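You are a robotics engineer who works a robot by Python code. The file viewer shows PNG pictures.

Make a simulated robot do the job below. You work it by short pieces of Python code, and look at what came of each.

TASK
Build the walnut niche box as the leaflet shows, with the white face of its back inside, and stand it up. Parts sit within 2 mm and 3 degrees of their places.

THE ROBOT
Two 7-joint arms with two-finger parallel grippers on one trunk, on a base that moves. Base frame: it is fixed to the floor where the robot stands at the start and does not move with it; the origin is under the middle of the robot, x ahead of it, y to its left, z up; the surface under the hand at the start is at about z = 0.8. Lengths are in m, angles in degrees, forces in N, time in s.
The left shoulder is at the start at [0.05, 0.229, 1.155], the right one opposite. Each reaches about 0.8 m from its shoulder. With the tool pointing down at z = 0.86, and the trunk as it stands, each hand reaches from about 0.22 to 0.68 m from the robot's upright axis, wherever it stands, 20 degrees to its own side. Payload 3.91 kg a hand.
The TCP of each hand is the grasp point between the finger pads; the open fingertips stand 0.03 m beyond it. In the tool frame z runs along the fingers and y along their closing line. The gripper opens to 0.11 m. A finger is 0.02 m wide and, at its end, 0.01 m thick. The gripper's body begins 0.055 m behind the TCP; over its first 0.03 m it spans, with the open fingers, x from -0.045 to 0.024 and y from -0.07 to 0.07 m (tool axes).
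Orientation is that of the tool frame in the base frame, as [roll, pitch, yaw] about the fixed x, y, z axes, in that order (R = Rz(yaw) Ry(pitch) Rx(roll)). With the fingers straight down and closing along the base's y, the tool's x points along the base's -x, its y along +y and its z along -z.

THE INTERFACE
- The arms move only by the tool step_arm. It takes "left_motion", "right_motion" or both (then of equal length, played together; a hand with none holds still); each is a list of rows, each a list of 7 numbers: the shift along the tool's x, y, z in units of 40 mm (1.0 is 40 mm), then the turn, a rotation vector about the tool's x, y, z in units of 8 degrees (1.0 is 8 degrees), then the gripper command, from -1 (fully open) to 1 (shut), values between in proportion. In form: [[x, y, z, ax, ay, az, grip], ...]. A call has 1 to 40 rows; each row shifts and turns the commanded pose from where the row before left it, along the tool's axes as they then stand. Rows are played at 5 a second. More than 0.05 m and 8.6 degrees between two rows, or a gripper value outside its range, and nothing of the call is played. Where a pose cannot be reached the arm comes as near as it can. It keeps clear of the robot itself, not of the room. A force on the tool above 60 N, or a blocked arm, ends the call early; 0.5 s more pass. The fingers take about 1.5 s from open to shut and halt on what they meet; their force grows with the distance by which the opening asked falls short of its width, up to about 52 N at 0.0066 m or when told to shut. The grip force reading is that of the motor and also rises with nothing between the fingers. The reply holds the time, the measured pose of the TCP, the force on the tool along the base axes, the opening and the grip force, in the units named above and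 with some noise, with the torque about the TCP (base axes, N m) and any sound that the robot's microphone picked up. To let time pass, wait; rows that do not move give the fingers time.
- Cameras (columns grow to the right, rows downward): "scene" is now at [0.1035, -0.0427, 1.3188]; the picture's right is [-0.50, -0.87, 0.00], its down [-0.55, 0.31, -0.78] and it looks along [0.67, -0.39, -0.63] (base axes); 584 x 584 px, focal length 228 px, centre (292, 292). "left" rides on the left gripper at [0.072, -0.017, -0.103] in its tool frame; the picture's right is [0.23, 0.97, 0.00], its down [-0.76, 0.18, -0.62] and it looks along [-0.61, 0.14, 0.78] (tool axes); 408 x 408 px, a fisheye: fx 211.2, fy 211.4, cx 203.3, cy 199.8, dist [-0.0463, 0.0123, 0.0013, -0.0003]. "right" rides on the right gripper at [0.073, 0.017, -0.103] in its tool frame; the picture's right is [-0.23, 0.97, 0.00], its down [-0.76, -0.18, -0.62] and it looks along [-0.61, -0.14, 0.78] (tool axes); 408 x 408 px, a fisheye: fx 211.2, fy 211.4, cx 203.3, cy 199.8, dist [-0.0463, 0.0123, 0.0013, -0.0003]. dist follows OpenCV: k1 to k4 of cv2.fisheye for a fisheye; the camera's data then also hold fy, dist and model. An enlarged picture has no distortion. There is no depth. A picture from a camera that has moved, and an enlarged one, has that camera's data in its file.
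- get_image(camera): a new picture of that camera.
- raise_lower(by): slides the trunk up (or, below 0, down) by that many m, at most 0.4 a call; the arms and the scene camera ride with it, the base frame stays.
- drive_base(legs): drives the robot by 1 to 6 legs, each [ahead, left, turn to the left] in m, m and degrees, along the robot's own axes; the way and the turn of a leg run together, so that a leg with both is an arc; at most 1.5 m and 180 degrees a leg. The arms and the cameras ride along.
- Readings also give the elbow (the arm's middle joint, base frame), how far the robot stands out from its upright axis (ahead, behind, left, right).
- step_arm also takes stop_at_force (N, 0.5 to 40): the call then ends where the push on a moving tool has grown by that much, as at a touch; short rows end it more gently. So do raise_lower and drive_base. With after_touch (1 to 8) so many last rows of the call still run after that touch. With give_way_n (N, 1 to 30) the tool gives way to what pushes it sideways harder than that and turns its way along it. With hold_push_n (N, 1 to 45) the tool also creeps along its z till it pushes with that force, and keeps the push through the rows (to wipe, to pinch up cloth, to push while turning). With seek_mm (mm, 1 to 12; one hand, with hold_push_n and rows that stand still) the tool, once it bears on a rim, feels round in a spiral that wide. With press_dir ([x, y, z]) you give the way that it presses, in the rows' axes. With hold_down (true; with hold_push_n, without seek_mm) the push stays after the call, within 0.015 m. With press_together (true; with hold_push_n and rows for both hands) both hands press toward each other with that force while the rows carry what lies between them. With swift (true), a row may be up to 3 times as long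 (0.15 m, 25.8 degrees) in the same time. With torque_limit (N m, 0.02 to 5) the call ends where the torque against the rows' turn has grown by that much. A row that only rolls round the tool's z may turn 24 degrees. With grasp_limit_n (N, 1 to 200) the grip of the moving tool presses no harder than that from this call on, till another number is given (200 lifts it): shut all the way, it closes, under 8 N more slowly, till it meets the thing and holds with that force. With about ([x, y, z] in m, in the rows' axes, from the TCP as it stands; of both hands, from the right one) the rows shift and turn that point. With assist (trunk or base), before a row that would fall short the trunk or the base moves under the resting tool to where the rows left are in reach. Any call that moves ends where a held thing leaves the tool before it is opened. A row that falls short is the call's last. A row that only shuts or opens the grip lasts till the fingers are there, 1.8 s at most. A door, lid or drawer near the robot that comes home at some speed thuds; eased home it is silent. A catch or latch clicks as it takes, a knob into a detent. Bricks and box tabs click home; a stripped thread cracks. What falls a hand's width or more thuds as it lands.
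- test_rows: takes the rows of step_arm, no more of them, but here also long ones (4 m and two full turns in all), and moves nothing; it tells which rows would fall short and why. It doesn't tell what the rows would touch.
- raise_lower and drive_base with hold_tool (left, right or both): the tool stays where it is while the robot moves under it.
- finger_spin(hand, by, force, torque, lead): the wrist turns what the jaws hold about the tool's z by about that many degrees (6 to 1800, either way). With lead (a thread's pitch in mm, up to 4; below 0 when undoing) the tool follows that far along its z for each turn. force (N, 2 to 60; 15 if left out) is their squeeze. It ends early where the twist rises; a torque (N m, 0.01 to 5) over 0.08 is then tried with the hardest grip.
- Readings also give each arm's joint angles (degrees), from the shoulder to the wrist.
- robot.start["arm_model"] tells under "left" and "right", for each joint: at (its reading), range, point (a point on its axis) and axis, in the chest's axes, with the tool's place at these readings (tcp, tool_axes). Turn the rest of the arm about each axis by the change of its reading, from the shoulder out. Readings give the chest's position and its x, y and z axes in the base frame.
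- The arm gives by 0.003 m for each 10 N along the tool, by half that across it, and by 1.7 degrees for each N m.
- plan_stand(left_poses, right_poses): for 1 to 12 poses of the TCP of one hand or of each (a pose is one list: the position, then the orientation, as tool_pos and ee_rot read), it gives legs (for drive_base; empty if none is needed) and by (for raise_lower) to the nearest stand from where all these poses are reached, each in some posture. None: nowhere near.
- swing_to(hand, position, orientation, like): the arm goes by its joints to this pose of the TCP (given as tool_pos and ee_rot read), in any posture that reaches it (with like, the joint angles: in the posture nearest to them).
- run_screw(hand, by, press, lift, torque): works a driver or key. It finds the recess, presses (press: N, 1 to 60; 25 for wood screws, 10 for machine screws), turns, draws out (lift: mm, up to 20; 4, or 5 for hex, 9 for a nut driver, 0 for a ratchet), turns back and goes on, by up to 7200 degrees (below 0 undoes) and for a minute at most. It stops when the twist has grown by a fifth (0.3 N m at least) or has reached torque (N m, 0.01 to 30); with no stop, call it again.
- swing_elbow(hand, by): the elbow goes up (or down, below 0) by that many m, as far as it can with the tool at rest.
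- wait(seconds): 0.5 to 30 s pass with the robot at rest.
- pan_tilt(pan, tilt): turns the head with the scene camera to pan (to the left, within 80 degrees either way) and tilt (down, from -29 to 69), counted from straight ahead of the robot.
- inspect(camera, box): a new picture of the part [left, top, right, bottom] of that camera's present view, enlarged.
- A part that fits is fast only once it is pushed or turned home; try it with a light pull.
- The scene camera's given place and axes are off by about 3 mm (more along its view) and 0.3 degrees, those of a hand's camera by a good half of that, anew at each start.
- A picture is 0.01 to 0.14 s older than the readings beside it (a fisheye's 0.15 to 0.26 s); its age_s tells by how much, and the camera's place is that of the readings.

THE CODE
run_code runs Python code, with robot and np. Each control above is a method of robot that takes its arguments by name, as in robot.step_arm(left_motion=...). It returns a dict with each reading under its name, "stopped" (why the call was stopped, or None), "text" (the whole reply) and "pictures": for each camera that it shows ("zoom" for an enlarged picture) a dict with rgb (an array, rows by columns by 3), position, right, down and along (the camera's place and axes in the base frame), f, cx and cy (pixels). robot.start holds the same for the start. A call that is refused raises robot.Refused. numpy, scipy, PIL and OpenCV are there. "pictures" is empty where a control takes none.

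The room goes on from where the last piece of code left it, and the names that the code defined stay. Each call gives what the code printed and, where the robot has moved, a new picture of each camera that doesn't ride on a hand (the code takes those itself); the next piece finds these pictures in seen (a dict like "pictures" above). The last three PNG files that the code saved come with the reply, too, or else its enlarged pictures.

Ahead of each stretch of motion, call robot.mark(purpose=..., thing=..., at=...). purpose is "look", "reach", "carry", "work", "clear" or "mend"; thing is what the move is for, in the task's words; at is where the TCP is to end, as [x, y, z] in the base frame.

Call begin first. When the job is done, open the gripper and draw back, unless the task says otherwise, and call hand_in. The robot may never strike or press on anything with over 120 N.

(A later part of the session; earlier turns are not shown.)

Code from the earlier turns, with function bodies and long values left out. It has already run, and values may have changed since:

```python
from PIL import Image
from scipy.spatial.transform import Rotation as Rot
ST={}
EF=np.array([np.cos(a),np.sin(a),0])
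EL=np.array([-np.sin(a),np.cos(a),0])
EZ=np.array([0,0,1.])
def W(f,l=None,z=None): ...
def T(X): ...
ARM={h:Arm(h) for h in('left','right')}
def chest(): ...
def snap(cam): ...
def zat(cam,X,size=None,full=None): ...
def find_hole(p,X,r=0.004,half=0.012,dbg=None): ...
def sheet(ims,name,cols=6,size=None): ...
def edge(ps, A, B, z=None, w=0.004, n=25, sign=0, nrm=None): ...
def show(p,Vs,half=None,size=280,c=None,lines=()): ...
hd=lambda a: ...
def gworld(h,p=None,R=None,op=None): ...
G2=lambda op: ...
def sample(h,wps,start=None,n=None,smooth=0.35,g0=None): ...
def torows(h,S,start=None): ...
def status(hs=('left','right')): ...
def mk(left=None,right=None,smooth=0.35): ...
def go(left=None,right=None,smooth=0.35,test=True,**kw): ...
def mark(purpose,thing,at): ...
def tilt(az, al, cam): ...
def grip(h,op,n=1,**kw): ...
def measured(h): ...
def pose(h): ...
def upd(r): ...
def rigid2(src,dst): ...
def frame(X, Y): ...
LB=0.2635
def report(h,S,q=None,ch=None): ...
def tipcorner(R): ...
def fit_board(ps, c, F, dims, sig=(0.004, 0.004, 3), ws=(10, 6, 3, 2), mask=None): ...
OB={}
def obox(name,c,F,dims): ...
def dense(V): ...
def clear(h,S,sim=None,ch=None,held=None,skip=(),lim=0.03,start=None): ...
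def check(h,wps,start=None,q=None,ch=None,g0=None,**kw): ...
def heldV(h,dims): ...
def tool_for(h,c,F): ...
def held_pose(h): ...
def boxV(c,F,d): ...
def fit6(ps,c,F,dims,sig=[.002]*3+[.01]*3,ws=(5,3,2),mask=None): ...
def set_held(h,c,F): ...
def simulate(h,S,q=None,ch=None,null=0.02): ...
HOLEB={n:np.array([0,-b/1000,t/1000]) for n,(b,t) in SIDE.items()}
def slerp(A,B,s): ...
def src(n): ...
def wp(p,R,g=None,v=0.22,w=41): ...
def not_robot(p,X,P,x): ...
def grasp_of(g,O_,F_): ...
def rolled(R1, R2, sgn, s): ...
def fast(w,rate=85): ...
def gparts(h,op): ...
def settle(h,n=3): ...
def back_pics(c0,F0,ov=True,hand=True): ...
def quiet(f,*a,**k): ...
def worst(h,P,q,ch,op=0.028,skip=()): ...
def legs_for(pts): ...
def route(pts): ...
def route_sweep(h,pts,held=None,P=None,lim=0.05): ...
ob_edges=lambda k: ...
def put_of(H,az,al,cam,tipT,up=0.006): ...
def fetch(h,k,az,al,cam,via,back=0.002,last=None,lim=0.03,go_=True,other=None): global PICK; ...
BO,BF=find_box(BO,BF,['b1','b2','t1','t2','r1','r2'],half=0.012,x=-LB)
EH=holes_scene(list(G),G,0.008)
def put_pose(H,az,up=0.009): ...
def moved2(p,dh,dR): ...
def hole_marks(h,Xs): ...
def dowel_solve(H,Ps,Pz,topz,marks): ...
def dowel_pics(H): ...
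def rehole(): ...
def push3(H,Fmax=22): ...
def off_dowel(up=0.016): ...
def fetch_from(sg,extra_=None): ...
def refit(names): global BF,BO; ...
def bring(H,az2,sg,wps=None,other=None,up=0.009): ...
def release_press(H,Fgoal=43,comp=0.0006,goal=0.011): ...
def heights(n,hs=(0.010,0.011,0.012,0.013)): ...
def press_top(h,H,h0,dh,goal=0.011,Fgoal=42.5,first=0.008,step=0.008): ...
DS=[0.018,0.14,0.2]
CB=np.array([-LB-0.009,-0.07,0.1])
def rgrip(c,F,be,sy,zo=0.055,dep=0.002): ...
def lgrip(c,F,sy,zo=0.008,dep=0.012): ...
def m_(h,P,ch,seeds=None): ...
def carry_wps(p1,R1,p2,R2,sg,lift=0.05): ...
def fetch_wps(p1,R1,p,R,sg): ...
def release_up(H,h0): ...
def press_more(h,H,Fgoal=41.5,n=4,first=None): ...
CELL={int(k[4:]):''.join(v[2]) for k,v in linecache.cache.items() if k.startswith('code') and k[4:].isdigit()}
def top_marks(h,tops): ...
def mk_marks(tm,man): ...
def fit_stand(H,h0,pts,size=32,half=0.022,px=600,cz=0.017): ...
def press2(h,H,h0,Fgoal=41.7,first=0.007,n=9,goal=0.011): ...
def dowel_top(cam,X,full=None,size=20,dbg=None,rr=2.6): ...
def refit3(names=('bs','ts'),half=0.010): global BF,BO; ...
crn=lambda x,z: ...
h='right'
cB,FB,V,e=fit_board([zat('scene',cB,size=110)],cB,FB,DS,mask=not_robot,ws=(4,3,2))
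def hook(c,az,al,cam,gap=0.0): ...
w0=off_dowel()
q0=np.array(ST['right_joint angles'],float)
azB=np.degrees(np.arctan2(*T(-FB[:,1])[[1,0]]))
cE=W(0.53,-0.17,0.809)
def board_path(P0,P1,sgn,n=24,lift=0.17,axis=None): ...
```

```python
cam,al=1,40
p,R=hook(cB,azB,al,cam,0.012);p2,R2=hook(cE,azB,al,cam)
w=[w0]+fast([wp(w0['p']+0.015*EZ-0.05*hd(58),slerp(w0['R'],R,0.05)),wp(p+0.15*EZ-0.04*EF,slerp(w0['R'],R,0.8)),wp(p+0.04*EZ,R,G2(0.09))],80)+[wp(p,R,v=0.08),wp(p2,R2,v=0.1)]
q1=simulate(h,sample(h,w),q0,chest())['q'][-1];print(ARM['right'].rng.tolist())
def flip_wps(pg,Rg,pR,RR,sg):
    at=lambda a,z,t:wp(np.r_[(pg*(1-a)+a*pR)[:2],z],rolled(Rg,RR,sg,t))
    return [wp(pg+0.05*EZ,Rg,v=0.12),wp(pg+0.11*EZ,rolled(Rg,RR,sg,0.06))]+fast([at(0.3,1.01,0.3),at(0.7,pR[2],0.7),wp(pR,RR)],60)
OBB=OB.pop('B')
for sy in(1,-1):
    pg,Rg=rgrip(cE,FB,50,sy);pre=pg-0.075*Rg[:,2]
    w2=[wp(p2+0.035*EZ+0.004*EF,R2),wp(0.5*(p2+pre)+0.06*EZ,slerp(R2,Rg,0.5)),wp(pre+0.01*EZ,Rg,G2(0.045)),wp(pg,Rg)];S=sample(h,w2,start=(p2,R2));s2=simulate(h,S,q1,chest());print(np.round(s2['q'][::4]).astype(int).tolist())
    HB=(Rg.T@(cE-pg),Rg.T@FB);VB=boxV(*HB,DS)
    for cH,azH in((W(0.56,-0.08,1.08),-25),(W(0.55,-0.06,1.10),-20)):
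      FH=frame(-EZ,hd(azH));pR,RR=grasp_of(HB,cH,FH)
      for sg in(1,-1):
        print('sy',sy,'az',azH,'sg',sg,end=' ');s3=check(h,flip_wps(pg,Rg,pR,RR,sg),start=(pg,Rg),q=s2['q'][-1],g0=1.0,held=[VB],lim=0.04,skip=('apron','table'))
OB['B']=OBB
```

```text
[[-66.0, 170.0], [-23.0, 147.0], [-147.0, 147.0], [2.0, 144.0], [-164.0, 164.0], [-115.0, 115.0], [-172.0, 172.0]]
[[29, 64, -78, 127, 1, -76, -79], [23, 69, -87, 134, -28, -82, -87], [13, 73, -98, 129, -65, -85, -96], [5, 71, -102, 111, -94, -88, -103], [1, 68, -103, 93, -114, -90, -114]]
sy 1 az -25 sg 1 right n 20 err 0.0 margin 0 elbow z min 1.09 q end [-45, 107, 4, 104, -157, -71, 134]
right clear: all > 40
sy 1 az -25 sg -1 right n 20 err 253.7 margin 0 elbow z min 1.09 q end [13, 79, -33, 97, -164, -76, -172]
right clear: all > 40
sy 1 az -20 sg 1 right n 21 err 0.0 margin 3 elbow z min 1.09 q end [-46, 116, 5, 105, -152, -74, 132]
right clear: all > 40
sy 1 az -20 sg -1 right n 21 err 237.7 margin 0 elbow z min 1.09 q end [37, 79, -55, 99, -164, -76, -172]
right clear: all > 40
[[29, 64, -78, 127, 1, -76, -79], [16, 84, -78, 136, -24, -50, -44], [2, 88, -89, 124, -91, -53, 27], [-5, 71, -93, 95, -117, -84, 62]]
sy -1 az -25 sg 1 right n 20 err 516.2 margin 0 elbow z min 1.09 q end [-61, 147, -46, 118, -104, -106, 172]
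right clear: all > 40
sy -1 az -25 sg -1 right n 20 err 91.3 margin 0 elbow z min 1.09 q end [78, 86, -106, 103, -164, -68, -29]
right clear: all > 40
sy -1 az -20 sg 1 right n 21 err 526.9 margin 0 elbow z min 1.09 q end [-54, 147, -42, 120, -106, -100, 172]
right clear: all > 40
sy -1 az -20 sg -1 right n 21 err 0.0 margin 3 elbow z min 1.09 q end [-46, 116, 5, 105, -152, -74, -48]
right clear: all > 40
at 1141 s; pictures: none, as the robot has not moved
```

```python
OBB=OB.pop('B');cBg=BO+BF@CB;qL=np.array(ST['left_joint angles'],float);PL0=pose('left');out=[]
for be in(50,60):
    sy=1;pg,Rg=rgrip(cE,FB,be,sy);pre=pg-0.075*Rg[:,2]
    w2=[wp(p2+0.035*EZ+0.004*EF,R2),wp(0.5*(p2+pre)+0.06*EZ,slerp(R2,Rg,0.5)),wp(pre+0.01*EZ,Rg,G2(0.045)),wp(pg,Rg)];s2=simulate(h,sample(h,w2,start=(p2,R2)),q1,chest());HB=(Rg.T@(cE-pg),Rg.T@FB)
    for cH in(W(0.56,-0.08,1.02),W(0.58,-0.12,1.02),W(0.60,-0.12,0.98),W(0.55,-0.04,1.02)):
      for azH in(-40,-55,-70):
        FH=frame(-EZ,hd(azH));pR,RR=grasp_of(HB,cH,FH);s3=simulate(h,sample(h,flip_wps(pg,Rg,pR,RR,1),start=(pg,Rg)),s2['q'][-1],chest())
        pL,RL=lgrip(cH,FH,-1);pI,RI=lgrip(cBg,BF,-1)
        S=sample('left',[wp(W(0.42,0.28,1.12),slerp(PL0[1],RL,0.5)),wp(pL-0.08*RL[:,2],RL),wp(pL,RL)]);sl=simulate('left',S,qL,chest());sl2=simulate('left',sample('left',[wp(np.r_[pL[:2],1.13],RL),wp(pI+0.04*EZ,RI),wp(pI,RI)],start=(pL,RL)),sl['q'][-1],chest())
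        print(be,np.round(T(cH),2),azH,'R err %.0f m %.0f'%(s3['err']*1000,s3['margin']),np.round(s3['q'][-1]).astype(int).tolist(),'| L err %.0f m %.0f'%(max(sl['err'],sl2['err'])*1000,min(sl['margin'],sl2['margin'])),np.round(sl['q'][-1]).astype(int).tolist(),np.round(sl2['q'][-1]).astype(int).tolist())
OB['B']=OBB
```

```text
50 [ 0.56 -0.08  1.02] -40 R err 0 m 2 [5, 90, -49, 111, -162, -55, 128] | L err 15 m 0 [61, 18, -109, 119, 134, 47, -167] [74, 14, -101, 107, 162, 98, -171]
50 [ 0.56 -0.08  1.02] -55 R err 0 m 11 [7, 97, -62, 123, -135, -50, 99] | L err 0 m 9 [36, 25, -76, 113, 21, -8, -70] [21, -3, -47, 107, -54, -62, -37]
50 [ 0.56 -0.08  1.02] -70 R err 0 m 8 [11, 97, -76, 134, -111, -51, 70] | L err 0 m 16 [53, 26, -87, 103, -14, 14, -22] [50, 13, -77, 107, -36, -87, -12]
50 [ 0.58 -0.12  1.02] -40 R err 0 m 2 [1, 92, -45, 103, -162, -64, 130] | L err 17 m 0 [64, 9, -110, 112, 137, 50, -166] [74, 14, -101, 107, 162, 98, -171]
50 [ 0.58 -0.12  1.02] -55 R err 0 m 13 [3, 100, -60, 116, -138, -58, 105] | L err 0 m 8 [35, 16, -75, 107, 22, -10, -73] [19, -5, -45, 107, -55, -60, -39]
50 [ 0.58 -0.12  1.02] -70 R err 0 m 10 [8, 102, -73, 128, -116, -57, 81] | L err 0 m 15 [54, 18, -88, 97, -13, 12, -22] [49, 13, -76, 107, -37, -86, -13]
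50 [ 0.6  -0.12  0.98] -40 R err 0 m 0 [46, 84, -91, 94, -163, -66, 129] | L err 17 m 0 [53, 10, -104, 102, 128, 40, -165] [74, 14, -101, 107, 162, 98, -171]
50 [ 0.6  -0.12  0.98] -55 R err 0 m 14 [12, 91, -67, 107, -144, -56, 110] | L err 0 m 10 [37, 14, -79, 97, 21, -2, -72] [20, -3, -46, 107, -55, -61, -38]
50 [ 0.6  -0.12  0.98] -70 R err 0 m 11 [12, 94, -76, 119, -119, -55, 83] | L err 0 m 16 [50, 14, -87, 87, -12, 19, -27] [49, 13, -75, 107, -37, -86, -13]
50 [ 0.55 -0.04  1.02] -40 R err 0 m 1 [15, 86, -56, 115, -163, -47, 128] | L err 15 m 0 [57, 28, -105, 123, 130, 41, -169] [74, 14, -101, 107, 162, 98, -171]
50 [ 0.55 -0.04  1.02] -55 R err 0 m 9 [13, 92, -66, 127, -132, -41, 94] | L err 0 m 10 [38, 33, -78, 117, 17, -3, -63] [24, 0, -50, 107, -53, -66, -34]
50 [ 0.55 -0.04  1.02] -70 R err 0 m 5 [15, 91, -78, 137, -103, -46, 58] | L err 0 m 16 [52, 33, -85, 106, -16, 19, -20] [51, 13, -78, 107, -35, -87, -11]
60 [ 0.56 -0.08  1.02] -40 R err 0 m 15 [7, 94, -56, 117, -146, -50, 113] | L err 15 m 0 [61, 18, -109, 119, 134, 47, -167] [74, 14, -101, 107, 162, 98, -171]
60 [ 0.56 -0.08  1.02] -55 R err 0 m 12 [11, 97, -70, 128, -120, -49, 83] | L err 0 m 9 [36, 25, -76, 113, 21, -8, -70] [21, -3, -47, 107, -54, -62, -37]
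60 [ 0.56 -0.08  1.02] -70 R err 0 m 6 [13, 95, -81, 138, -98, -56, 55] | L err 0 m 16 [53, 26, -87, 103, -14, 14, -22] [50, 13, -77, 107, -36, -87, -12]
60 [ 0.58 -0.12  1.02] -40 R err 0 m 17 [3, 96, -53, 110, -147, -58, 117] | L err 17 m 0 [64, 9, -110, 112, 137, 50, -166] [74, 14, -101, 107, 162, 98, -171]
60 [ 0.58 -0.12  1.02] -55 R err 0 m 14 [7, 101, -67, 122, -124, -55, 92] | L err 0 m 8 [35, 16, -75, 107, 22, -10, -73] [19, -5, -45, 107, -55, -60, -39]
60 [ 0.58 -0.12  1.02] -70 R err 0 m 11 [11, 100, -79, 133, -104, -59, 67] | L err 0 m 15 [54, 18, -88, 97, -13, 12, -22] [49, 13, -76, 107, -37, -86, -13]
60 [ 0.6  -0.12  0.98] -40 R err 0 m 10 [16, 87, -64, 100, -154, -58, 121] | L err 17 m 0 [53, 10, -104, 102, 128, 40, -165] [74, 14, -101, 107, 162, 98, -171]
60 [ 0.6  -0.12  0.98] -55 R err 0 m 16 [13, 93, -72, 113, -129, -54, 95] | L err 0 m 10 [37, 14, -79, 97, 21, -2, -72] [20, -3, -46, 107, -55, -61, -38]
60 [ 0.6  -0.12  0.98] -70 R err 0 m 13 [13, 93, -81, 124, -105, -57, 69] | L err 0 m 16 [50, 14, -87, 87, -12, 19, -27] [49, 13, -75, 107, -37, -86, -13]
60 [ 0.55 -0.04  1.02] -40 R err 0 m 13 [14, 89, -61, 121, -145, -41, 110] | L err 15 m 0 [57, 28, -105, 123, 130, 41, -169] [74, 14, -101, 107, 162, 98, -171]
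60 [ 0.55 -0.04  1.02] -55 R err 0 m 10 [16, 92, -73, 132, -113, -42, 73] | L err 0 m 10 [38, 33, -78, 117, 17, -3, -63] [24, 0, -50, 107, -53, -66, -34]
60 [ 0.55 -0.04  1.02] -70 R err 0 m 3 [15, 87, -82, 141, -90, -53, 42] | L err 0 m 16 [52, 33, -85, 106, -16, 19, -20] [51, 13, -78, 107, -35, -87, -11]
at 1141 s; pictures: none, as the robot has not moved
```

```python
print(ST['trunk travel left (down, up)'])
def coarse(S,n=38):
    i=np.unique(np.round(np.linspace(0,len(S)-1,min(n,len(S)))).astype(int));return [S[k] for k in i]
for be,cH,azH in((60,W(0.60,-0.12,0.98),-55),(60,W(0.60,-0.12,0.98),-40),(50,W(0.60,-0.12,0.98),-55),(60,W(0.56,-0.08,1.02),-55)):
    pg,Rg=rgrip(cE,FB,be,1);pre=pg-0.075*Rg[:,2];HB=(Rg.T@(cE-pg),Rg.T@FB);FH=frame(-EZ,hd(azH));pR,RR=grasp_of(HB,cH,FH)
    w2=[wp(p2+0.035*EZ+0.004*EF,R2),wp(0.5*(p2+pre)+0.06*EZ,slerp(R2,Rg,0.5)),wp(pre+0.01*EZ,Rg,G2(0.045)),wp(pg,Rg)]
    S=coarse(sample(h,w+w2+flip_wps(pg,Rg,pR,RR,1)));print(be,azH,robot.test_rows(right_motion=torows(h,S))['text'])
    pL,RL=lgrip(cH,FH,-1);pI,RI=lgrip(cBg,BF,-1)
    S=coarse(sample('left',[wp(W(0.42,0.28,1.12),slerp(PL0[1],RL,0.5)),wp(pL-0.08*RL[:,2],RL),wp(pL,RL),wp(np.r_[pL[:2],1.13],RL),wp(pI+0.04*EZ,RI),wp(pI,RI)]));print('   L',robot.test_rows(left_motion=torows('left',S))['text'])
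```

```text
[-0.449, 0.054]
60 -55 every row is in reach
   L left hand would fall short: row 17, 18, 19, 20, 21, 22, 23, 24, 25, 26 (row 17: the arm would meet the other arm; short by 0.026 m and 4.0 degrees; another posture of the arm reaches the last pose; with assist the robot looks for a place from which the rows are in reach)
60 -40 every row is in reach
   L left hand would fall short: row 17, 18, 19, 20, 21, 22, 23, 24, 25 (row 17: the arm would meet the other arm; short by 0.008 m and 0.0 degrees; another posture of the arm reaches the last pose; with assist the robot looks for a place from which the rows are in reach)
50 -55 every row is in reach
   L left hand would fall short: row 17, 18, 19, 20, 21, 22, 23, 24, 25, 26 (row 17: the arm would meet the other arm; short by 0.026 m and 4.0 degrees; another posture of the arm reaches the last pose; with assist the robot looks for a place from which the rows are in reach)
60 -55 every row is in reach
   L left hand would fall short: row 15, 16, 17, 18, 19, 20, 21, 22, 23, 24 (row 15: the arm would meet the other arm; short by 0.007 m and 1.0 degrees; another posture of the arm reaches the last pose; with assist the robot looks for a place from which the rows are in reach)
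at 1141 s; pictures: scene
```

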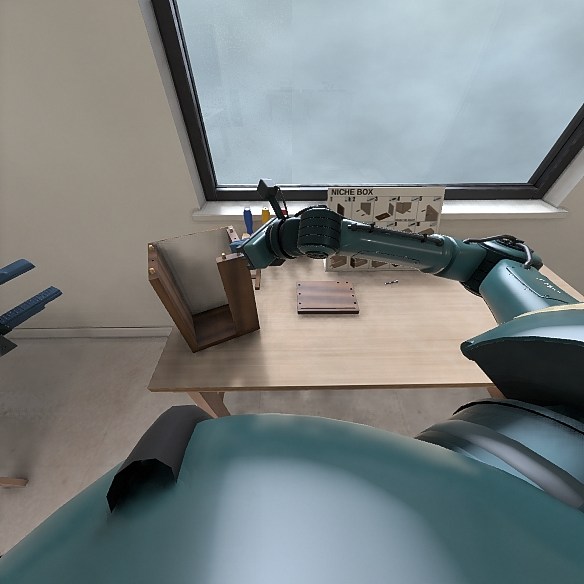

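```python
cE=W(0.525,-0.165,0.809)
p,R=hook(cB,azB,40,1,0.013);p=p+0.001*EZ;p2,R2=hook(cE,azB,40,1);p2=p2+0.001*EZ
w=[w0]+fast([wp(w0['p']+0.02*EZ-0.05*hd(58),slerp(w0['R'],R,0.05)),wp(p+0.15*EZ-0.04*EF,slerp(w0['R'],R,0.8)),wp(p+0.05*EZ,R,G2(0.09))],80)+[wp(p+0.014*EZ,R,v=0.1)]
s=check(h,w,skip=('apron',),lim=0.03)
mark('reach','side B',p);go(right=w,swift=True,loaded=True);upd(robot.wait(seconds=0.5));settle(h);status([h]);print('off',np.round(T(pose(h)[0]-p-0.014*EZ)*1000,1))
o=refit3(('bs','ts'),0.012);heights('r1',(0.009,0.010,0.011,0.012))
ps=zat('scene',p,size=90);Image.fromarray(show(ps,[boxV(cB,FB,DS)]+gworld(h)[:2],size=600,half=ps['rgb'].shape[0]/2,c=[ps['rgb'].shape[0]/2]*2)).save('b.png')
```

```text
right n 19 err 0.0 margin 14 elbow z min 1.09 q end [54, 42, -73, 66, 32, -48, -116]
right clear: finger-xrail -9@0, finger-xtop -7@0, finger-d_r1 -1@1, finger-d_t2 7@0, finger-d_r2 11@0, finger-B 20@18, finger-table 21@18
>>  stops so far: 1
right T [ 881.4 -152.5  851.8] z [ 0.642 -0.007 -0.766] x [0.766 0.006 0.642] F [-0.6  0.4  0.6] M [-0.03  0.03 -0.02] w 0.0897 gf 0.0 q [52, 42, -69, 67, 30, -50, -118] el [ 0.54 -0.34  1.09]
off [-1.5 -1.2  1.4]
refit ['bs', 'ts'] err 0.2 turn 0.45 shift [2.7 3.7 0. ]
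at 1146 s; pictures: scene, a.png, b.png
```

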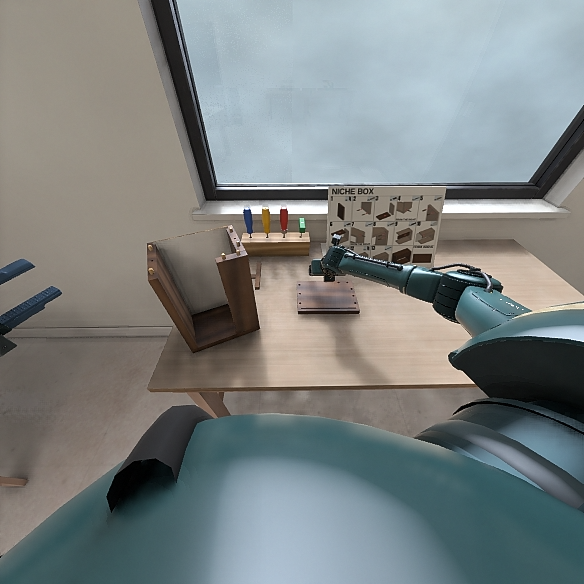

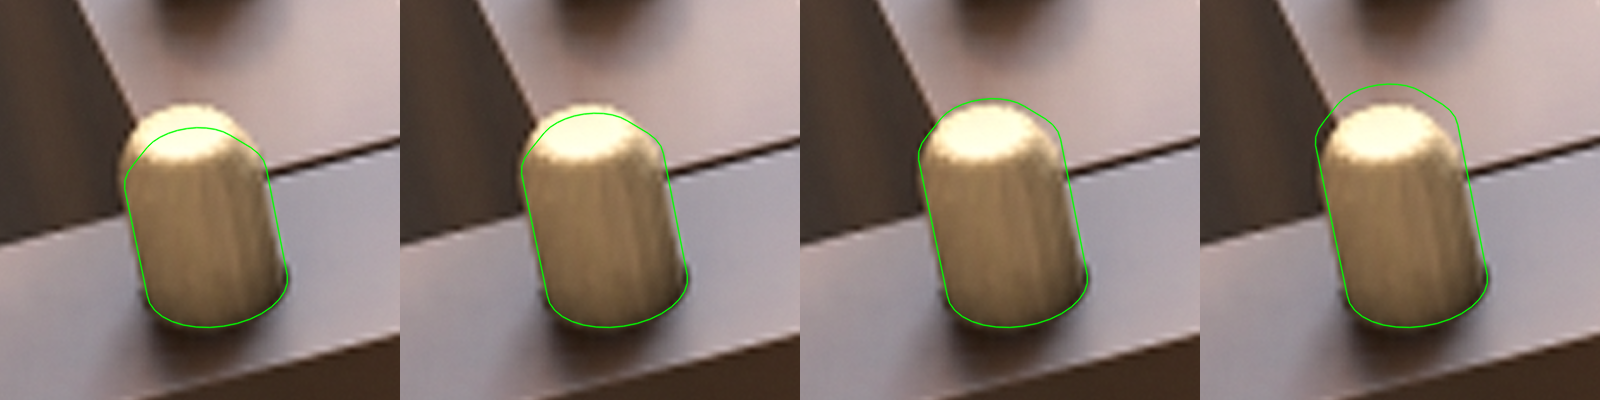

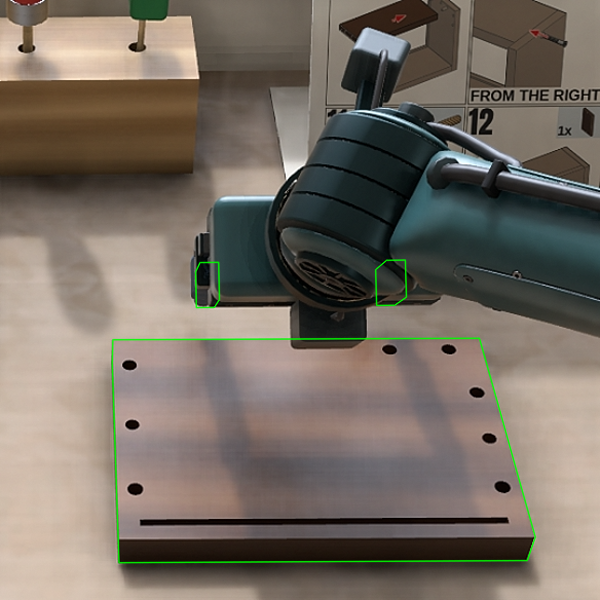

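```python
mark('work','side B',p2)
w=[wp(p,R,v=0.06),wp(p-0.02*EF,R,v=0.05),wp(p2+0.015*EF,R2,v=0.13),wp(p2,R2,v=0.05)]
go(right=w,loaded=True);status([h]);print('off',np.round(T(measured(h)[0]-p2)*1000,1))
ps=zat('scene',cE,size=150);Image.fromarray(show(ps,[boxV(cE,FB,DS)],size=700,half=ps['rgb'].shape[0]/2,c=[ps['rgb'].shape[0]/2]*2)).save('b.png')
```

```text
>>  stops so far: 1
right T [ 593.4 -165.1  836.4] z [ 0.643 -0.001 -0.766] x [ 0.766 -0.001  0.643] F [ 4.2 -1.6  8.3] M [-0.08 -0.13  0.  ] w 0.0897 gf 0.1 q [24, 62, -73, 126, -2, -77, -80] el [ 0.45 -0.45  1.08]
off [1.9 0.6 1.8]
at 1150 s; pictures: scene, b.png
```

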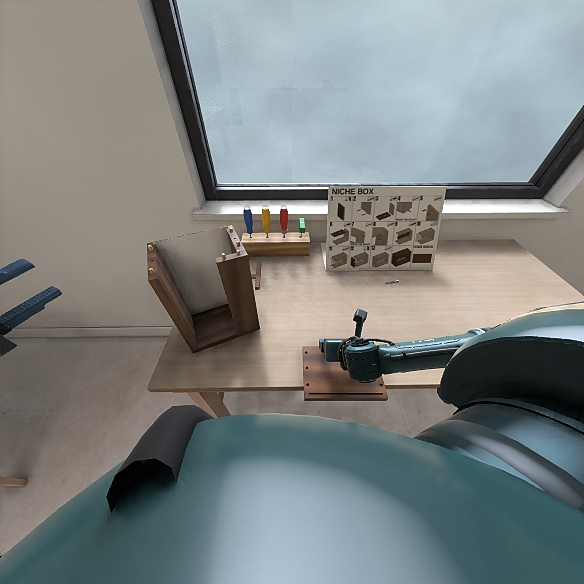

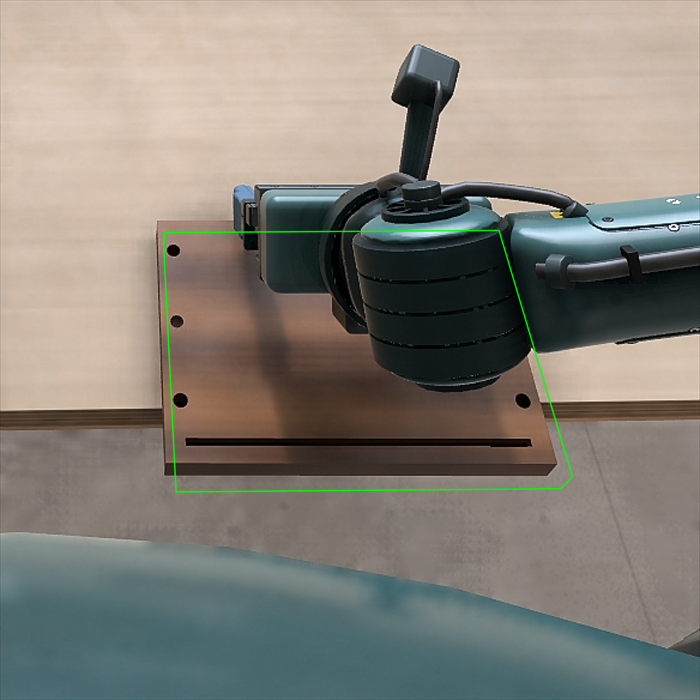

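```python
def holes_B(c,F,names,half=0.012):
    full=snap('scene');o={}
    for n in names:
        X=c+F@(HOLEB[n]+[-LB,0,0]-CB);h_=find_hole(zat('scene',X,full=full,size=48),X,r=0.004 if n[1]!='s' else 0.0037,half=half)
        if h_ and h_['s']>15 and h_['rms']<0.00015: o[n]=(X,h_['X'])
    R_,t,e=rigid2([v[0] for v in o.values()],[v[1] for v in o.values()]);R3=np.eye(3);R3[:2,:2]=R_;print(list(o),'err',round(e*1000,2));return R3@c+np.r_[t,0],R3@F
c3,F3=holes_B(cE+0.009*EF+0.005*EL,FB,['b1','bs','b2','t1']);print(np.round(T(c3),4),np.round(T(F3.T),3).tolist())
pe_=zat('scene',W(0.5,-0.3,0.8),size=64);A_,B_,ok=edge([pe_],W(0.5,-0.28,0.8),W(0.5,-0.31,0.8),w=0.005);print(T(A_),T(B_),ok)
pe_=zat('scene',W(0.5,-0.02,0.8),size=64);A_,B_,ok=edge([pe_],W(0.5,0.01,0.8),W(0.5,-0.04,0.8),w=0.005);print(T(A_),T(B_),ok)
obox('B',c3,F3,DS)
for be,dep in((55,0.003),(60,0.003)):
    pg,Rg=rgrip(c3,F3,be,1,dep=dep);pre=pg-0.08*Rg[:,2];pc,Rc=pose(h)
    w2=[wp(pc+0.008*EF+0.006*EZ,Rc,v=0.06),wp(pc+0.045*EZ+0.008*EF,Rc)]+fast([wp(0.45*pc+0.55*pre+0.085*EZ,slerp(Rc,Rg,0.55),G2(0.06)),wp(pre+0.02*EZ,Rg,G2(0.045))],60)+[wp(pre+0.03*Rg[:,2],Rg,v=0.12),wp(pg,Rg,v=0.08)]
    S=sample(h,w2);s=report(h,S);clear(h,S[3:],lim=0.03);print(robot.test_rows(right_motion=torows(h,S))['text'])
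```

```text
['b1', 'bs', 'b2', 't1'] err 0.06
[ 0.5323 -0.16    0.809 ] [[0.0, 0.0, 1.0], [-1.0, 0.011, 0.0], [-0.011, -1.0, 0.0]]
[ 0.4996 -0.28    0.8   ] [ 0.4998 -0.31    0.8   ] 1.0
[0.4978 0.01   0.8   ] [ 0.498 -0.04   0.8  ] 1.0
right n 19 err 0.0 margin 7 elbow z min 1.08 q end [5, 66, -95, 93, -118, -76, -114]
right clear: finger-B -3@8, finger-table 9@15, body-B 16@15, body-table 29@15
every row is in reach
right n 20 err 0.0 margin 8 elbow z min 1.08 q end [6, 67, -94, 92, -123, -74, -110]
right clear: finger-B -3@9, finger-table 10@16, body-B 15@16, body-table 23@16
every row is in reach
at 1150 s; pictures: scene, 3474_zoom.png, 3476_zoom.png, 3478_zoom.png
```

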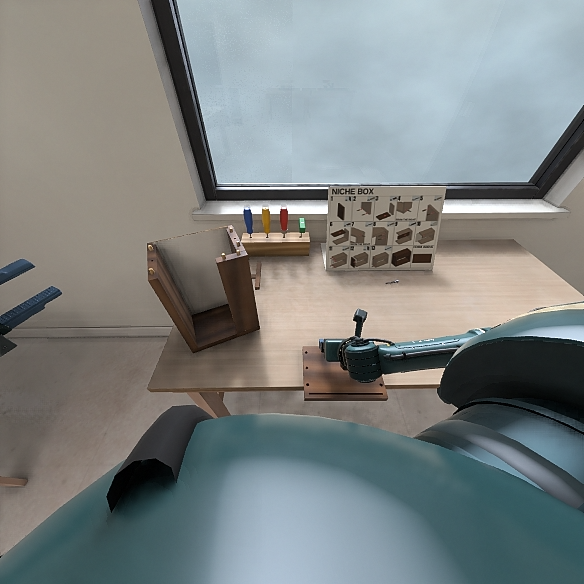

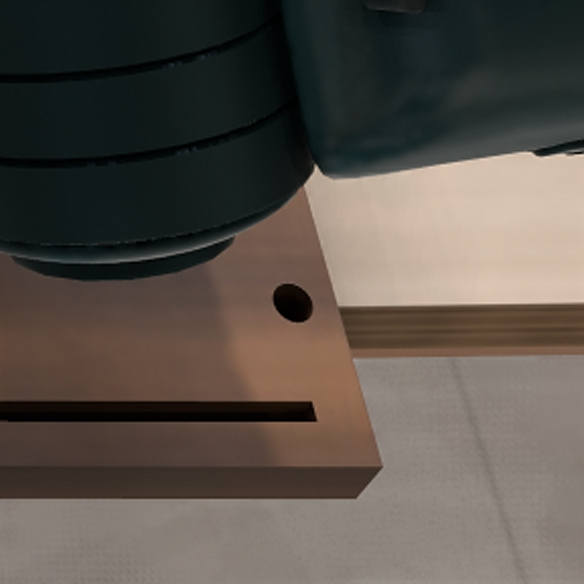

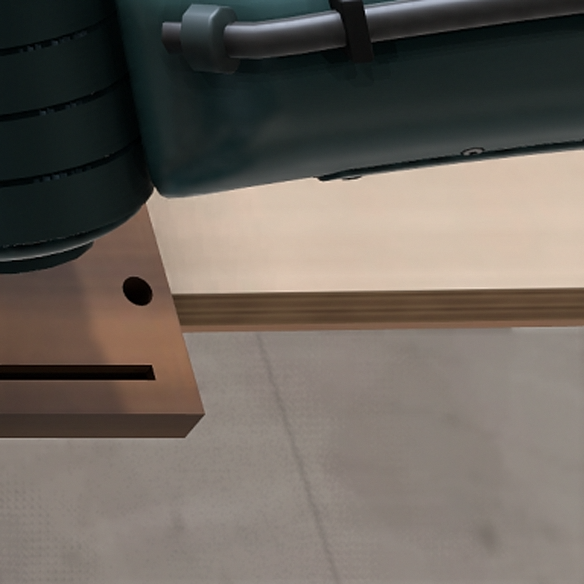

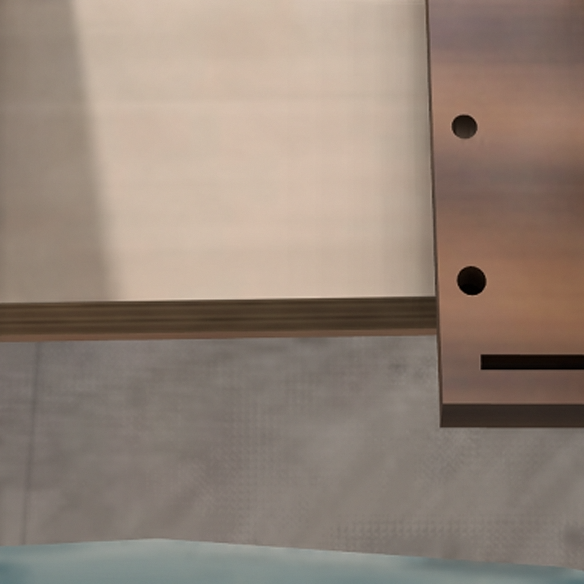

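```python
pg,Rg=rgrip(c3,F3,58,1,dep=0.003);pre=pg-0.06*Rg[:,2]-0.03*EF;pc,Rc=pose(h)
w2=[wp(pc+0.008*EF+0.006*EZ,Rc,v=0.06),wp(pc+0.045*EZ+0.008*EF,Rc)]+fast([wp(0.45*pc+0.55*pre+0.095*EZ,slerp(Rc,Rg,0.55),G2(0.06)),wp(pre+0.04*EZ,slerp(Rc,Rg,0.95),G2(0.05))],60)+[wp(pre+0.002*EZ,Rg,v=0.14),wp(pg-0.022*Rg[:,2]-0.004*EF,Rg,v=0.1)]
S=sample(h,w2);s=report(h,S);o_=clear(h,S[3:],lim=0.03);t=robot.test_rows(right_motion=torows(h,S))['text'];print(t)
if min(v[0] for v in o_.values())>0.009:
    mark('reach','side B',pg);go(right=w2,swift=True,loaded=True);upd(robot.wait(seconds=0.4));settle(h);status([h]);print('off',np.round(T(pose(h)[0]-w2[-1]['p'])*1000,1))
    c3,F3=holes_B(c3,F3,['b1','bs','b2','t2','r1','r2']);print(np.round(T(c3),4),np.round(T(F3.T),3).tolist())
    ps=zat('scene',pg,size=110);Image.fromarray(show(ps,[boxV(c3,F3,DS)]+gworld(h)[:2],size=600,half=ps['rgb'].shape[0]/2,c=[ps['rgb'].shape[0]/2]*2)).save('b.png')
```

```text
right n 18 err 0.0 margin 6 elbow z min 1.08 q end [4, 67, -97, 91, -122, -79, -111]
right clear: finger-B 16@13, finger-table 26@14
every row is in reach
>>  stops so far: 1
Traceback (most recent call last):
  File "code391", line 5, in <module>
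    mark('reach','side B',pg);go(right=w2,swift=True,loaded=True);upd(robot.wait(seconds=0.4));settle(h);status([h]);print('off',np.round(T(pose(h)[0]-w2[-1]['p'])*1000,1))
                                                                      ~~~~~~~~~~^^^^^^^^^^^^^
Refused: 0.4 is not a number from 0.5 to 30
at 1153 s; pictures: scene
```

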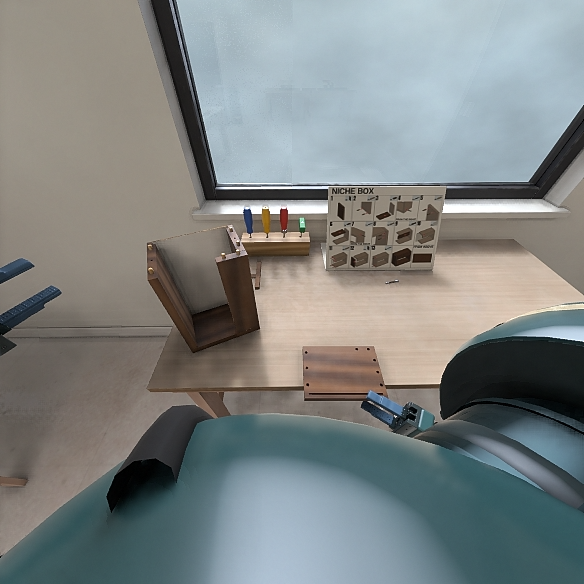

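```python
settle(h);status([h]);print('off',np.round(T(pose(h)[0]-w2[-1]['p'])*1000,1))
c3,F3=holes_B(c3,F3,['b1','bs','b2','t2','r1','r2']);print(np.round(T(c3),4),np.round(T(F3.T),3).tolist())
ps=zat('scene',pg,size=110);Image.fromarray(show(ps,[boxV(c3,F3,DS)]+gworld(h)[:2],size=600,half=ps['rgb'].shape[0]/2,c=[ps['rgb'].shape[0]/2]*2)).save('b.png')
pz=zat(h,pg+0.02*Rg[:,2],size=200);Image.fromarray(show(pz,[boxV(c3,F3,DS)],size=600,half=pz['rgb'].shape[0]/2,c=[pz['rgb'].shape[0]/2]*2)).save('a.png')
```

```text
right T [ 447.5 -231.4  807.8] z [0.543 0.84  0.004] x [-0.84   0.543 -0.   ] F [-0.2 -0.2 -0.8] M [ 0.03 -0.05  0.  ] w 0.0507 gf 0.0 q [9, 66, -103, 92, -119, -80, -113] el [ 0.41 -0.48  1.09]
off [-1.3  1.4 -1.2]
['b1', 'bs', 'b2', 't2', 'r1', 'r2'] err 0.14
[ 0.5319 -0.1598  0.809 ] [[0.0, 0.0, 1.0], [-1.0, 0.01, 0.0], [-0.01, -1.0, 0.0]]
at 1153 s; pictures: b.png, a.png
```

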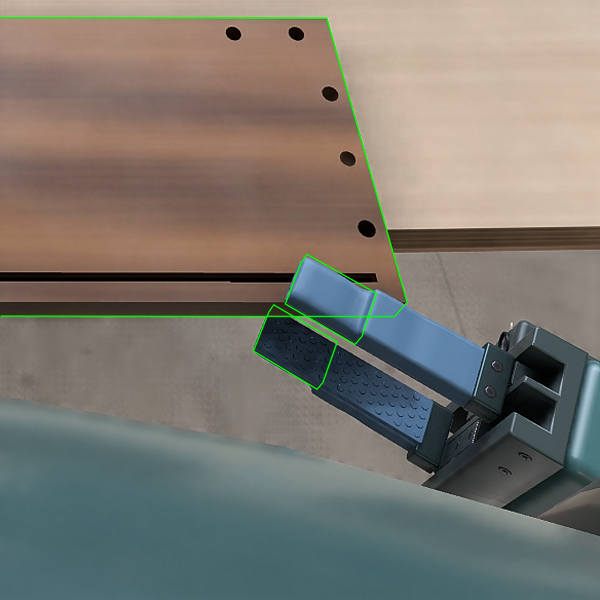

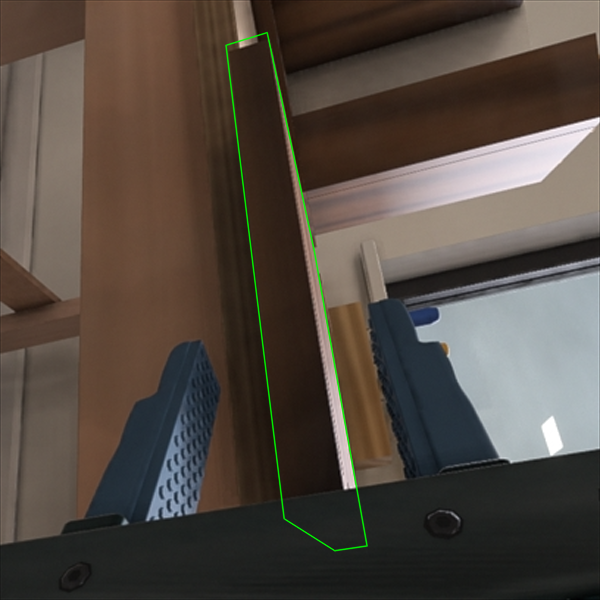

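```python
pg,Rg=rgrip(c3,F3,58,1,dep=0.005,zo=0.057)
go(right=[wp(pg,Rg,v=0.07)],smooth=0.2);print(np.round(T(ST['right_force']),1))
grip('right',None,grasp_limit_n=200);status(['right']);settle(h)
c3,F3=holes_B(c3,F3,['b1','bs','b2','t2','r1','r2']);print(np.round(T(c3),4));set_held('right',c3,F3);OB.pop('B',None)
cH,FH=W(0.59,-0.11,0.99),frame(-EZ,hd(-52));pR,RR=tool_for('right',cH,FH);p1,R1=pose('right');cBg=BO+BF@CB
def flip_wps(pg,Rg,pR,RR,sg):
    at=lambda a,z,t:wp(np.r_[(pg*(1-a)+a*pR)[:2],z],rolled(Rg,RR,sg,t),w=41)
    return [wp(pg+0.05*EZ,Rg,v=0.12),wp(pg+0.11*EZ,rolled(Rg,RR,sg,0.06))]+fast([at(0.25,0.985,0.28),at(0.7,0.995,0.7),wp(pR,RR)],55)
wr=flip_wps(p1,R1,pR,RR,1);S=sample(h,wr);s=report(h,S);clear(h,S[3:],held=[heldV('right',DS)],lim=0.06,skip=('apron',))
pL,RL=lgrip(cH,FH,-1);wl=[wp(W(0.44,0.27,1.11),slerp(PL0[1],RL,0.4),v=0.1),wp(pL-0.13*RL[:,2]+0.01*EZ,RL,v=0.1),wp(pL-0.085*RL[:,2],RL,v=0.07)];check('left',wl+[wp(pL,RL)],lim=0.08)
S_=mk(wl,wr);print(robot.test_rows(left_motion=torows('left',S_['left']),right_motion=torows('right',S_['right']))['text'])
VB=dense(heldV('right',DS));dm=[]
for (pl_,Rl_,gl),(pr_,Rr_,gr) in zip(S_['left'],S_['right']):
    G=np.vstack([pl_+dense(V)@Rl_.T for V in gparts('left',0.0225)]);dm.append(np.linalg.norm((pr_+VB@Rr_.T)[:,None]-G[None],axis=2).min())
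print(np.round(np.array(dm)*1000))
```

```text
>>  stops so far: 1
[ 0.7 -0.3 -0.9]
>>  stops so far: 1
right T [ 466.9 -216.3  808.8] z [ 0.535  0.845 -0.001] x [-0.845  0.535  0.008] F [ 0.7  0.3 -0.1] M [ 0.03 -0.01  0.02] w 0.0177 gf 52.9 q [12, 66, -103, 92, -118, -77, -112] el [ 0.42 -0.47  1.09]
['b1', 'bs', 'b2', 't2', 'r1', 'r2'] err 0.17
[ 0.5319 -0.1598  0.809 ]
right n 21 err 0.0 margin 18 elbow z min 1.09 q end [17, 94, -74, 115, -134, -53, 100]
right clear: held-table 53@7, body-table 58@0
left n 27 err 0.0 margin 9 elbow z min 0.96 q end [28, 15, -71, 103, 35, -8, -93]
left clear: all > 80
every row is in reach
[494. 476. 448. 414. 379. 348. 324. 301. 280. 265. 252. 239. 225. 210. 192. 173. 155. 140. 122. 102.  84.  68.  55.  47.  43.]
at 1155 s; pictures: scene, 3513_zoom.png, 3514_zoom.png, 3515_zoom.png
```

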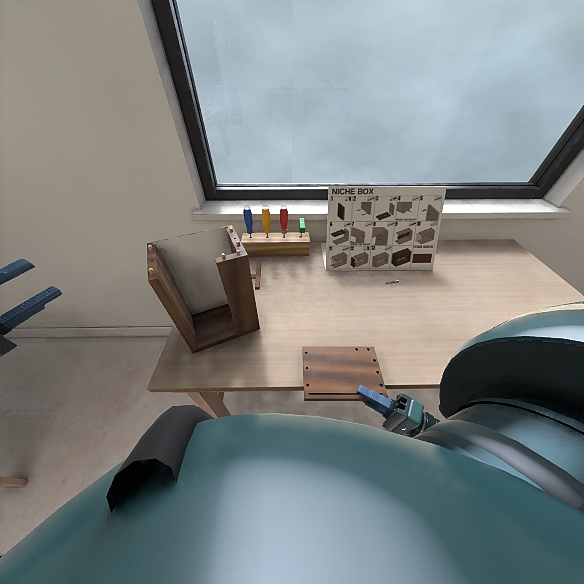

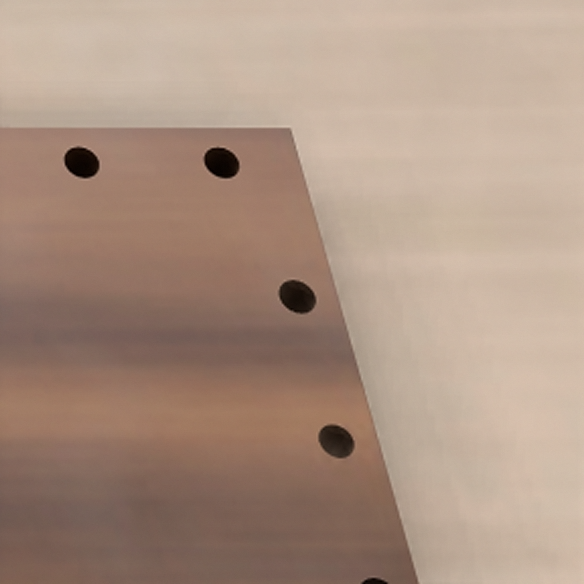

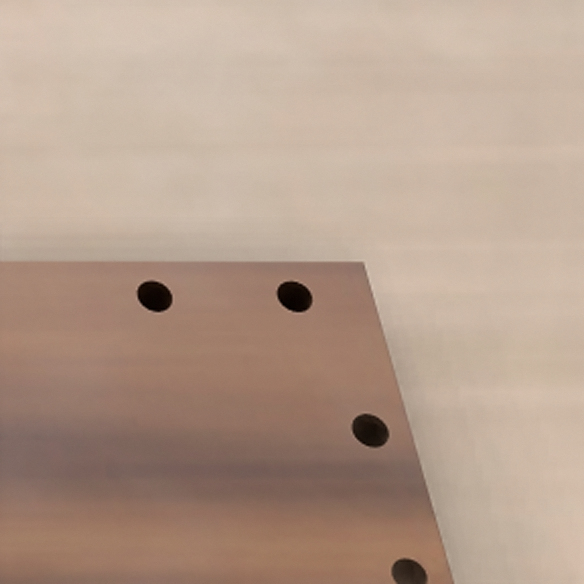

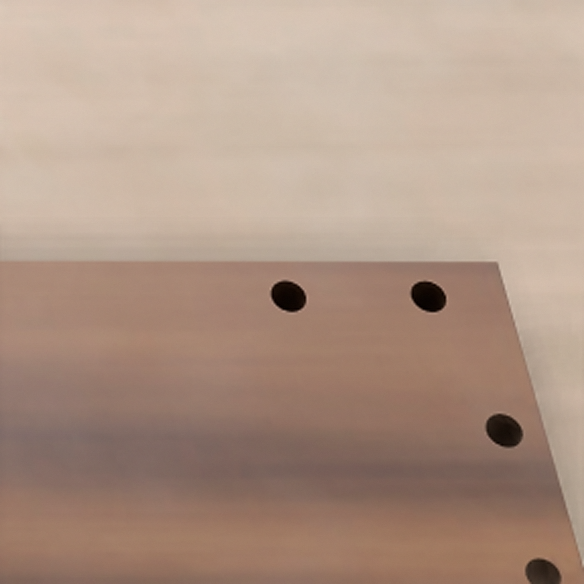

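```python
cH,FH=W(0.59,-0.11,0.99),frame(-EZ,hd(-59));pR,RR=tool_for('right',cH,FH)
wr=flip_wps(p1,R1,pR,RR,1);S=sample(h,wr);s=report(h,S);clear(h,S[3:],held=[heldV('right',DS)],lim=0.06,skip=('apron',))
pL,RL=lgrip(cH,FH,-1);wl=[wp(W(0.45,0.27,1.11),slerp(PL0[1],RL,0.5),v=0.1),wp(pL-0.13*RL[:,2]+0.01*EZ,RL,v=0.1),wp(pL-0.075*RL[:,2],RL,v=0.07)];sl=check('left',wl+[wp(pL,RL)],lim=0.08)
assert s['err']<0.001 and sl['err']<0.001
mark('carry','side B',pR);go(left=wl,right=wr,swift=True,loaded=True);upd(robot.wait(seconds=0.5));settle('left');settle('right');status()
c,F=held_pose('right');ps=zat('scene',c,size=200);pz=zat('left',c-F[:,1]*0.07,size=240);V=boxV(c,F,DS)
sheet([show(ps,[V],half=ps['rgb'].shape[0]/2,size=700,c=[ps['rgb'].shape[0]/2]*2),show(pz,[V],half=pz['rgb'].shape[0]/2,size=700,c=[pz['rgb'].shape[0]/2]*2)],'a.png')
```

```text
right n 21 err 0.0 margin 16 elbow z min 1.09 q end [17, 95, -78, 120, -123, -53, 87]
right clear: held-table 53@7, body-table 58@0
left n 26 err 0.0 margin 15 elbow z min 1.01 q end [43, 18, -83, 100, 6, 2, -51]
left clear: camera-xrail 74@25
>>  stops so far: 1
left T [514.4   0.6 989.7] z [ 0.515 -0.857 -0.004] x [ 0.857  0.515 -0.004] F [-0.6 -0.4  0.6] M [-0.03  0.01 -0.02] w 0.0444 gf 0.0 q [41, 32, -82, 110, 3, 5, -48] el [0.24 0.4  1.02]
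right T [ 573.4 -195.   989.5] z [ 0.457  0.889 -0.002] x [ 0.889 -0.457 -0.002] F [-1.1 -0.4 -2.7] M [-0.27  0.05 -0.01] w 0.0177 gf 51.7 q [17, 95, -79, 121, -122, -53, 86] el [ 0.4  -0.52  1.24]
at 1162 s; pictures: scene, a.png
```

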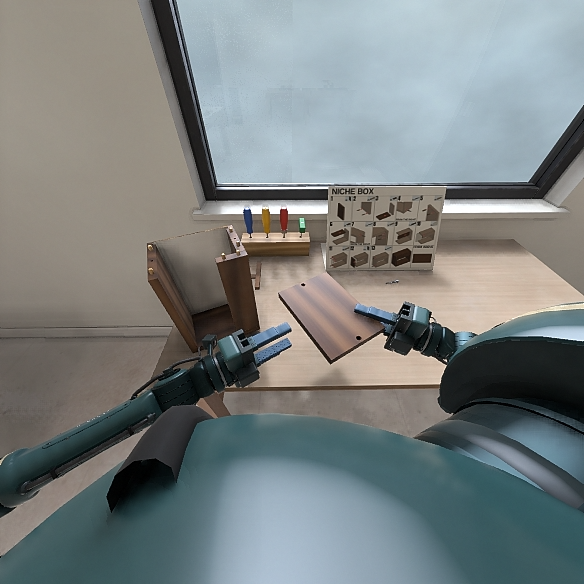

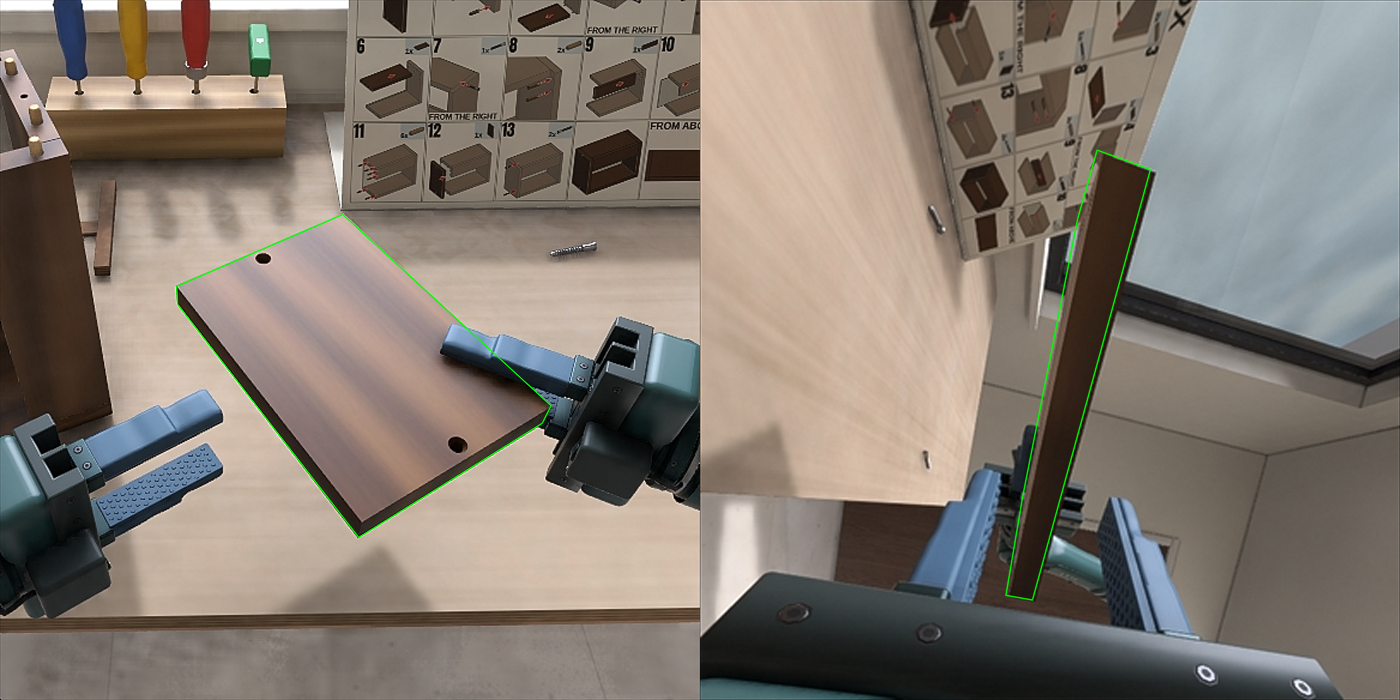

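```python
c,F=fit6([ps,pz],c,F,DS,ws=(6,4,3,2),sig=[.002]*3+[.01]*3,mask=not_robot);c_,F_=held_pose('right');print(np.round(T(c-c_)*1000,1),np.round(np.degrees(T(Rot.from_matrix(F@F_.T).as_rotvec())),2))
set_held('right',c,F);pL,RL=lgrip(c,F,-1,zo=0.006,dep=0.03)
mark('reach','side B',pL)
go(left=[wp(pL-0.06*RL[:,2],RL,v=0.1),wp(pL,RL,v=0.1)]);print(np.round(T(ST['left_force']),1))
grip('left',None,grasp_limit_n=200);status();set_held('left',c,F)
pI,RI=tool_for('left',cBg,BF);p1,R1=pose('right');p0,R0=pose('left')
wl=[wp(p0+0.06*EZ,R0,v=0.15),wp(np.r_[(0.8*p0+0.2*pI)[:2],1.12],slerp(R0,RI,0.25)),wp(np.r_[(0.3*p0+0.7*pI)[:2],1.14],slerp(R0,RI,0.75)),wp(pI+0.04*EZ,RI),wp(pI+0.022*EZ,RI,v=0.06)];s=check('left',wl,held=[heldV('left',DS)],lim=0.035)
print(np.round(s['q'][::3]).astype(int).tolist())
```

```text
fit shift [-1.1  0.4  1.9] rot [ 0.01 -0.05 -0.25] e 0.01
[-1.1  0.4  1.9] [ 0.01 -0.05 -0.25]
>>  stops so far: 1
[-0.3  0.2  0.1]
>>  stops so far: 1
left T [563.6 -78.6 990.2] z [ 0.516 -0.857  0.001] x [0.857 0.516 0.005] F [1.2 0.7 0.8] M [-0.04  0.01 -0.03] w 0.018 gf 52.1 q [43, 15, -83, 97, 2, 1, -48] el [0.29 0.33 1.01]
right T [ 573.4 -195.   989.5] z [ 0.457  0.889 -0.002] x [ 0.889 -0.457 -0.002] F [-0.4 -0.6 -4. ] M [-0.29  0.06 -0.02] w 0.0177 gf 52.1 q [17, 95, -79, 121, -122, -53, 86] el [ 0.41 -0.52  1.24]
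left n 16 err 0.0 margin 24 elbow z min 0.98 q end [35, 4, -54, 105, -45, -72, -31]
left clear: held-d_b2 11@15, held-d_t2 11@15, held-d_t1 12@15, held-d_b1 12@15, held-d_r1 16@15, held-d_r2 17@15, held-xback 19@15, finger-xrail 20@15, held-xrail 22@15, held-xbot 22@15, held-xtop 22@15, finger-d_r2 24@11, body-xrail 25@14, body-d_r2 30@14, finger-d_r1 32@10
[[44, 15, -83, 98, 2, 0, -47], [47, 17, -77, 110, 4, -17, -45], [39, 13, -65, 119, -9, -43, -43], [35, 8, -59, 118, -26, -60, -40], [35, 4, -54, 109, -41, -71, -35], [35, 4, -54, 105, -45, -72, -31]]
at 1164 s; pictures: scene
```

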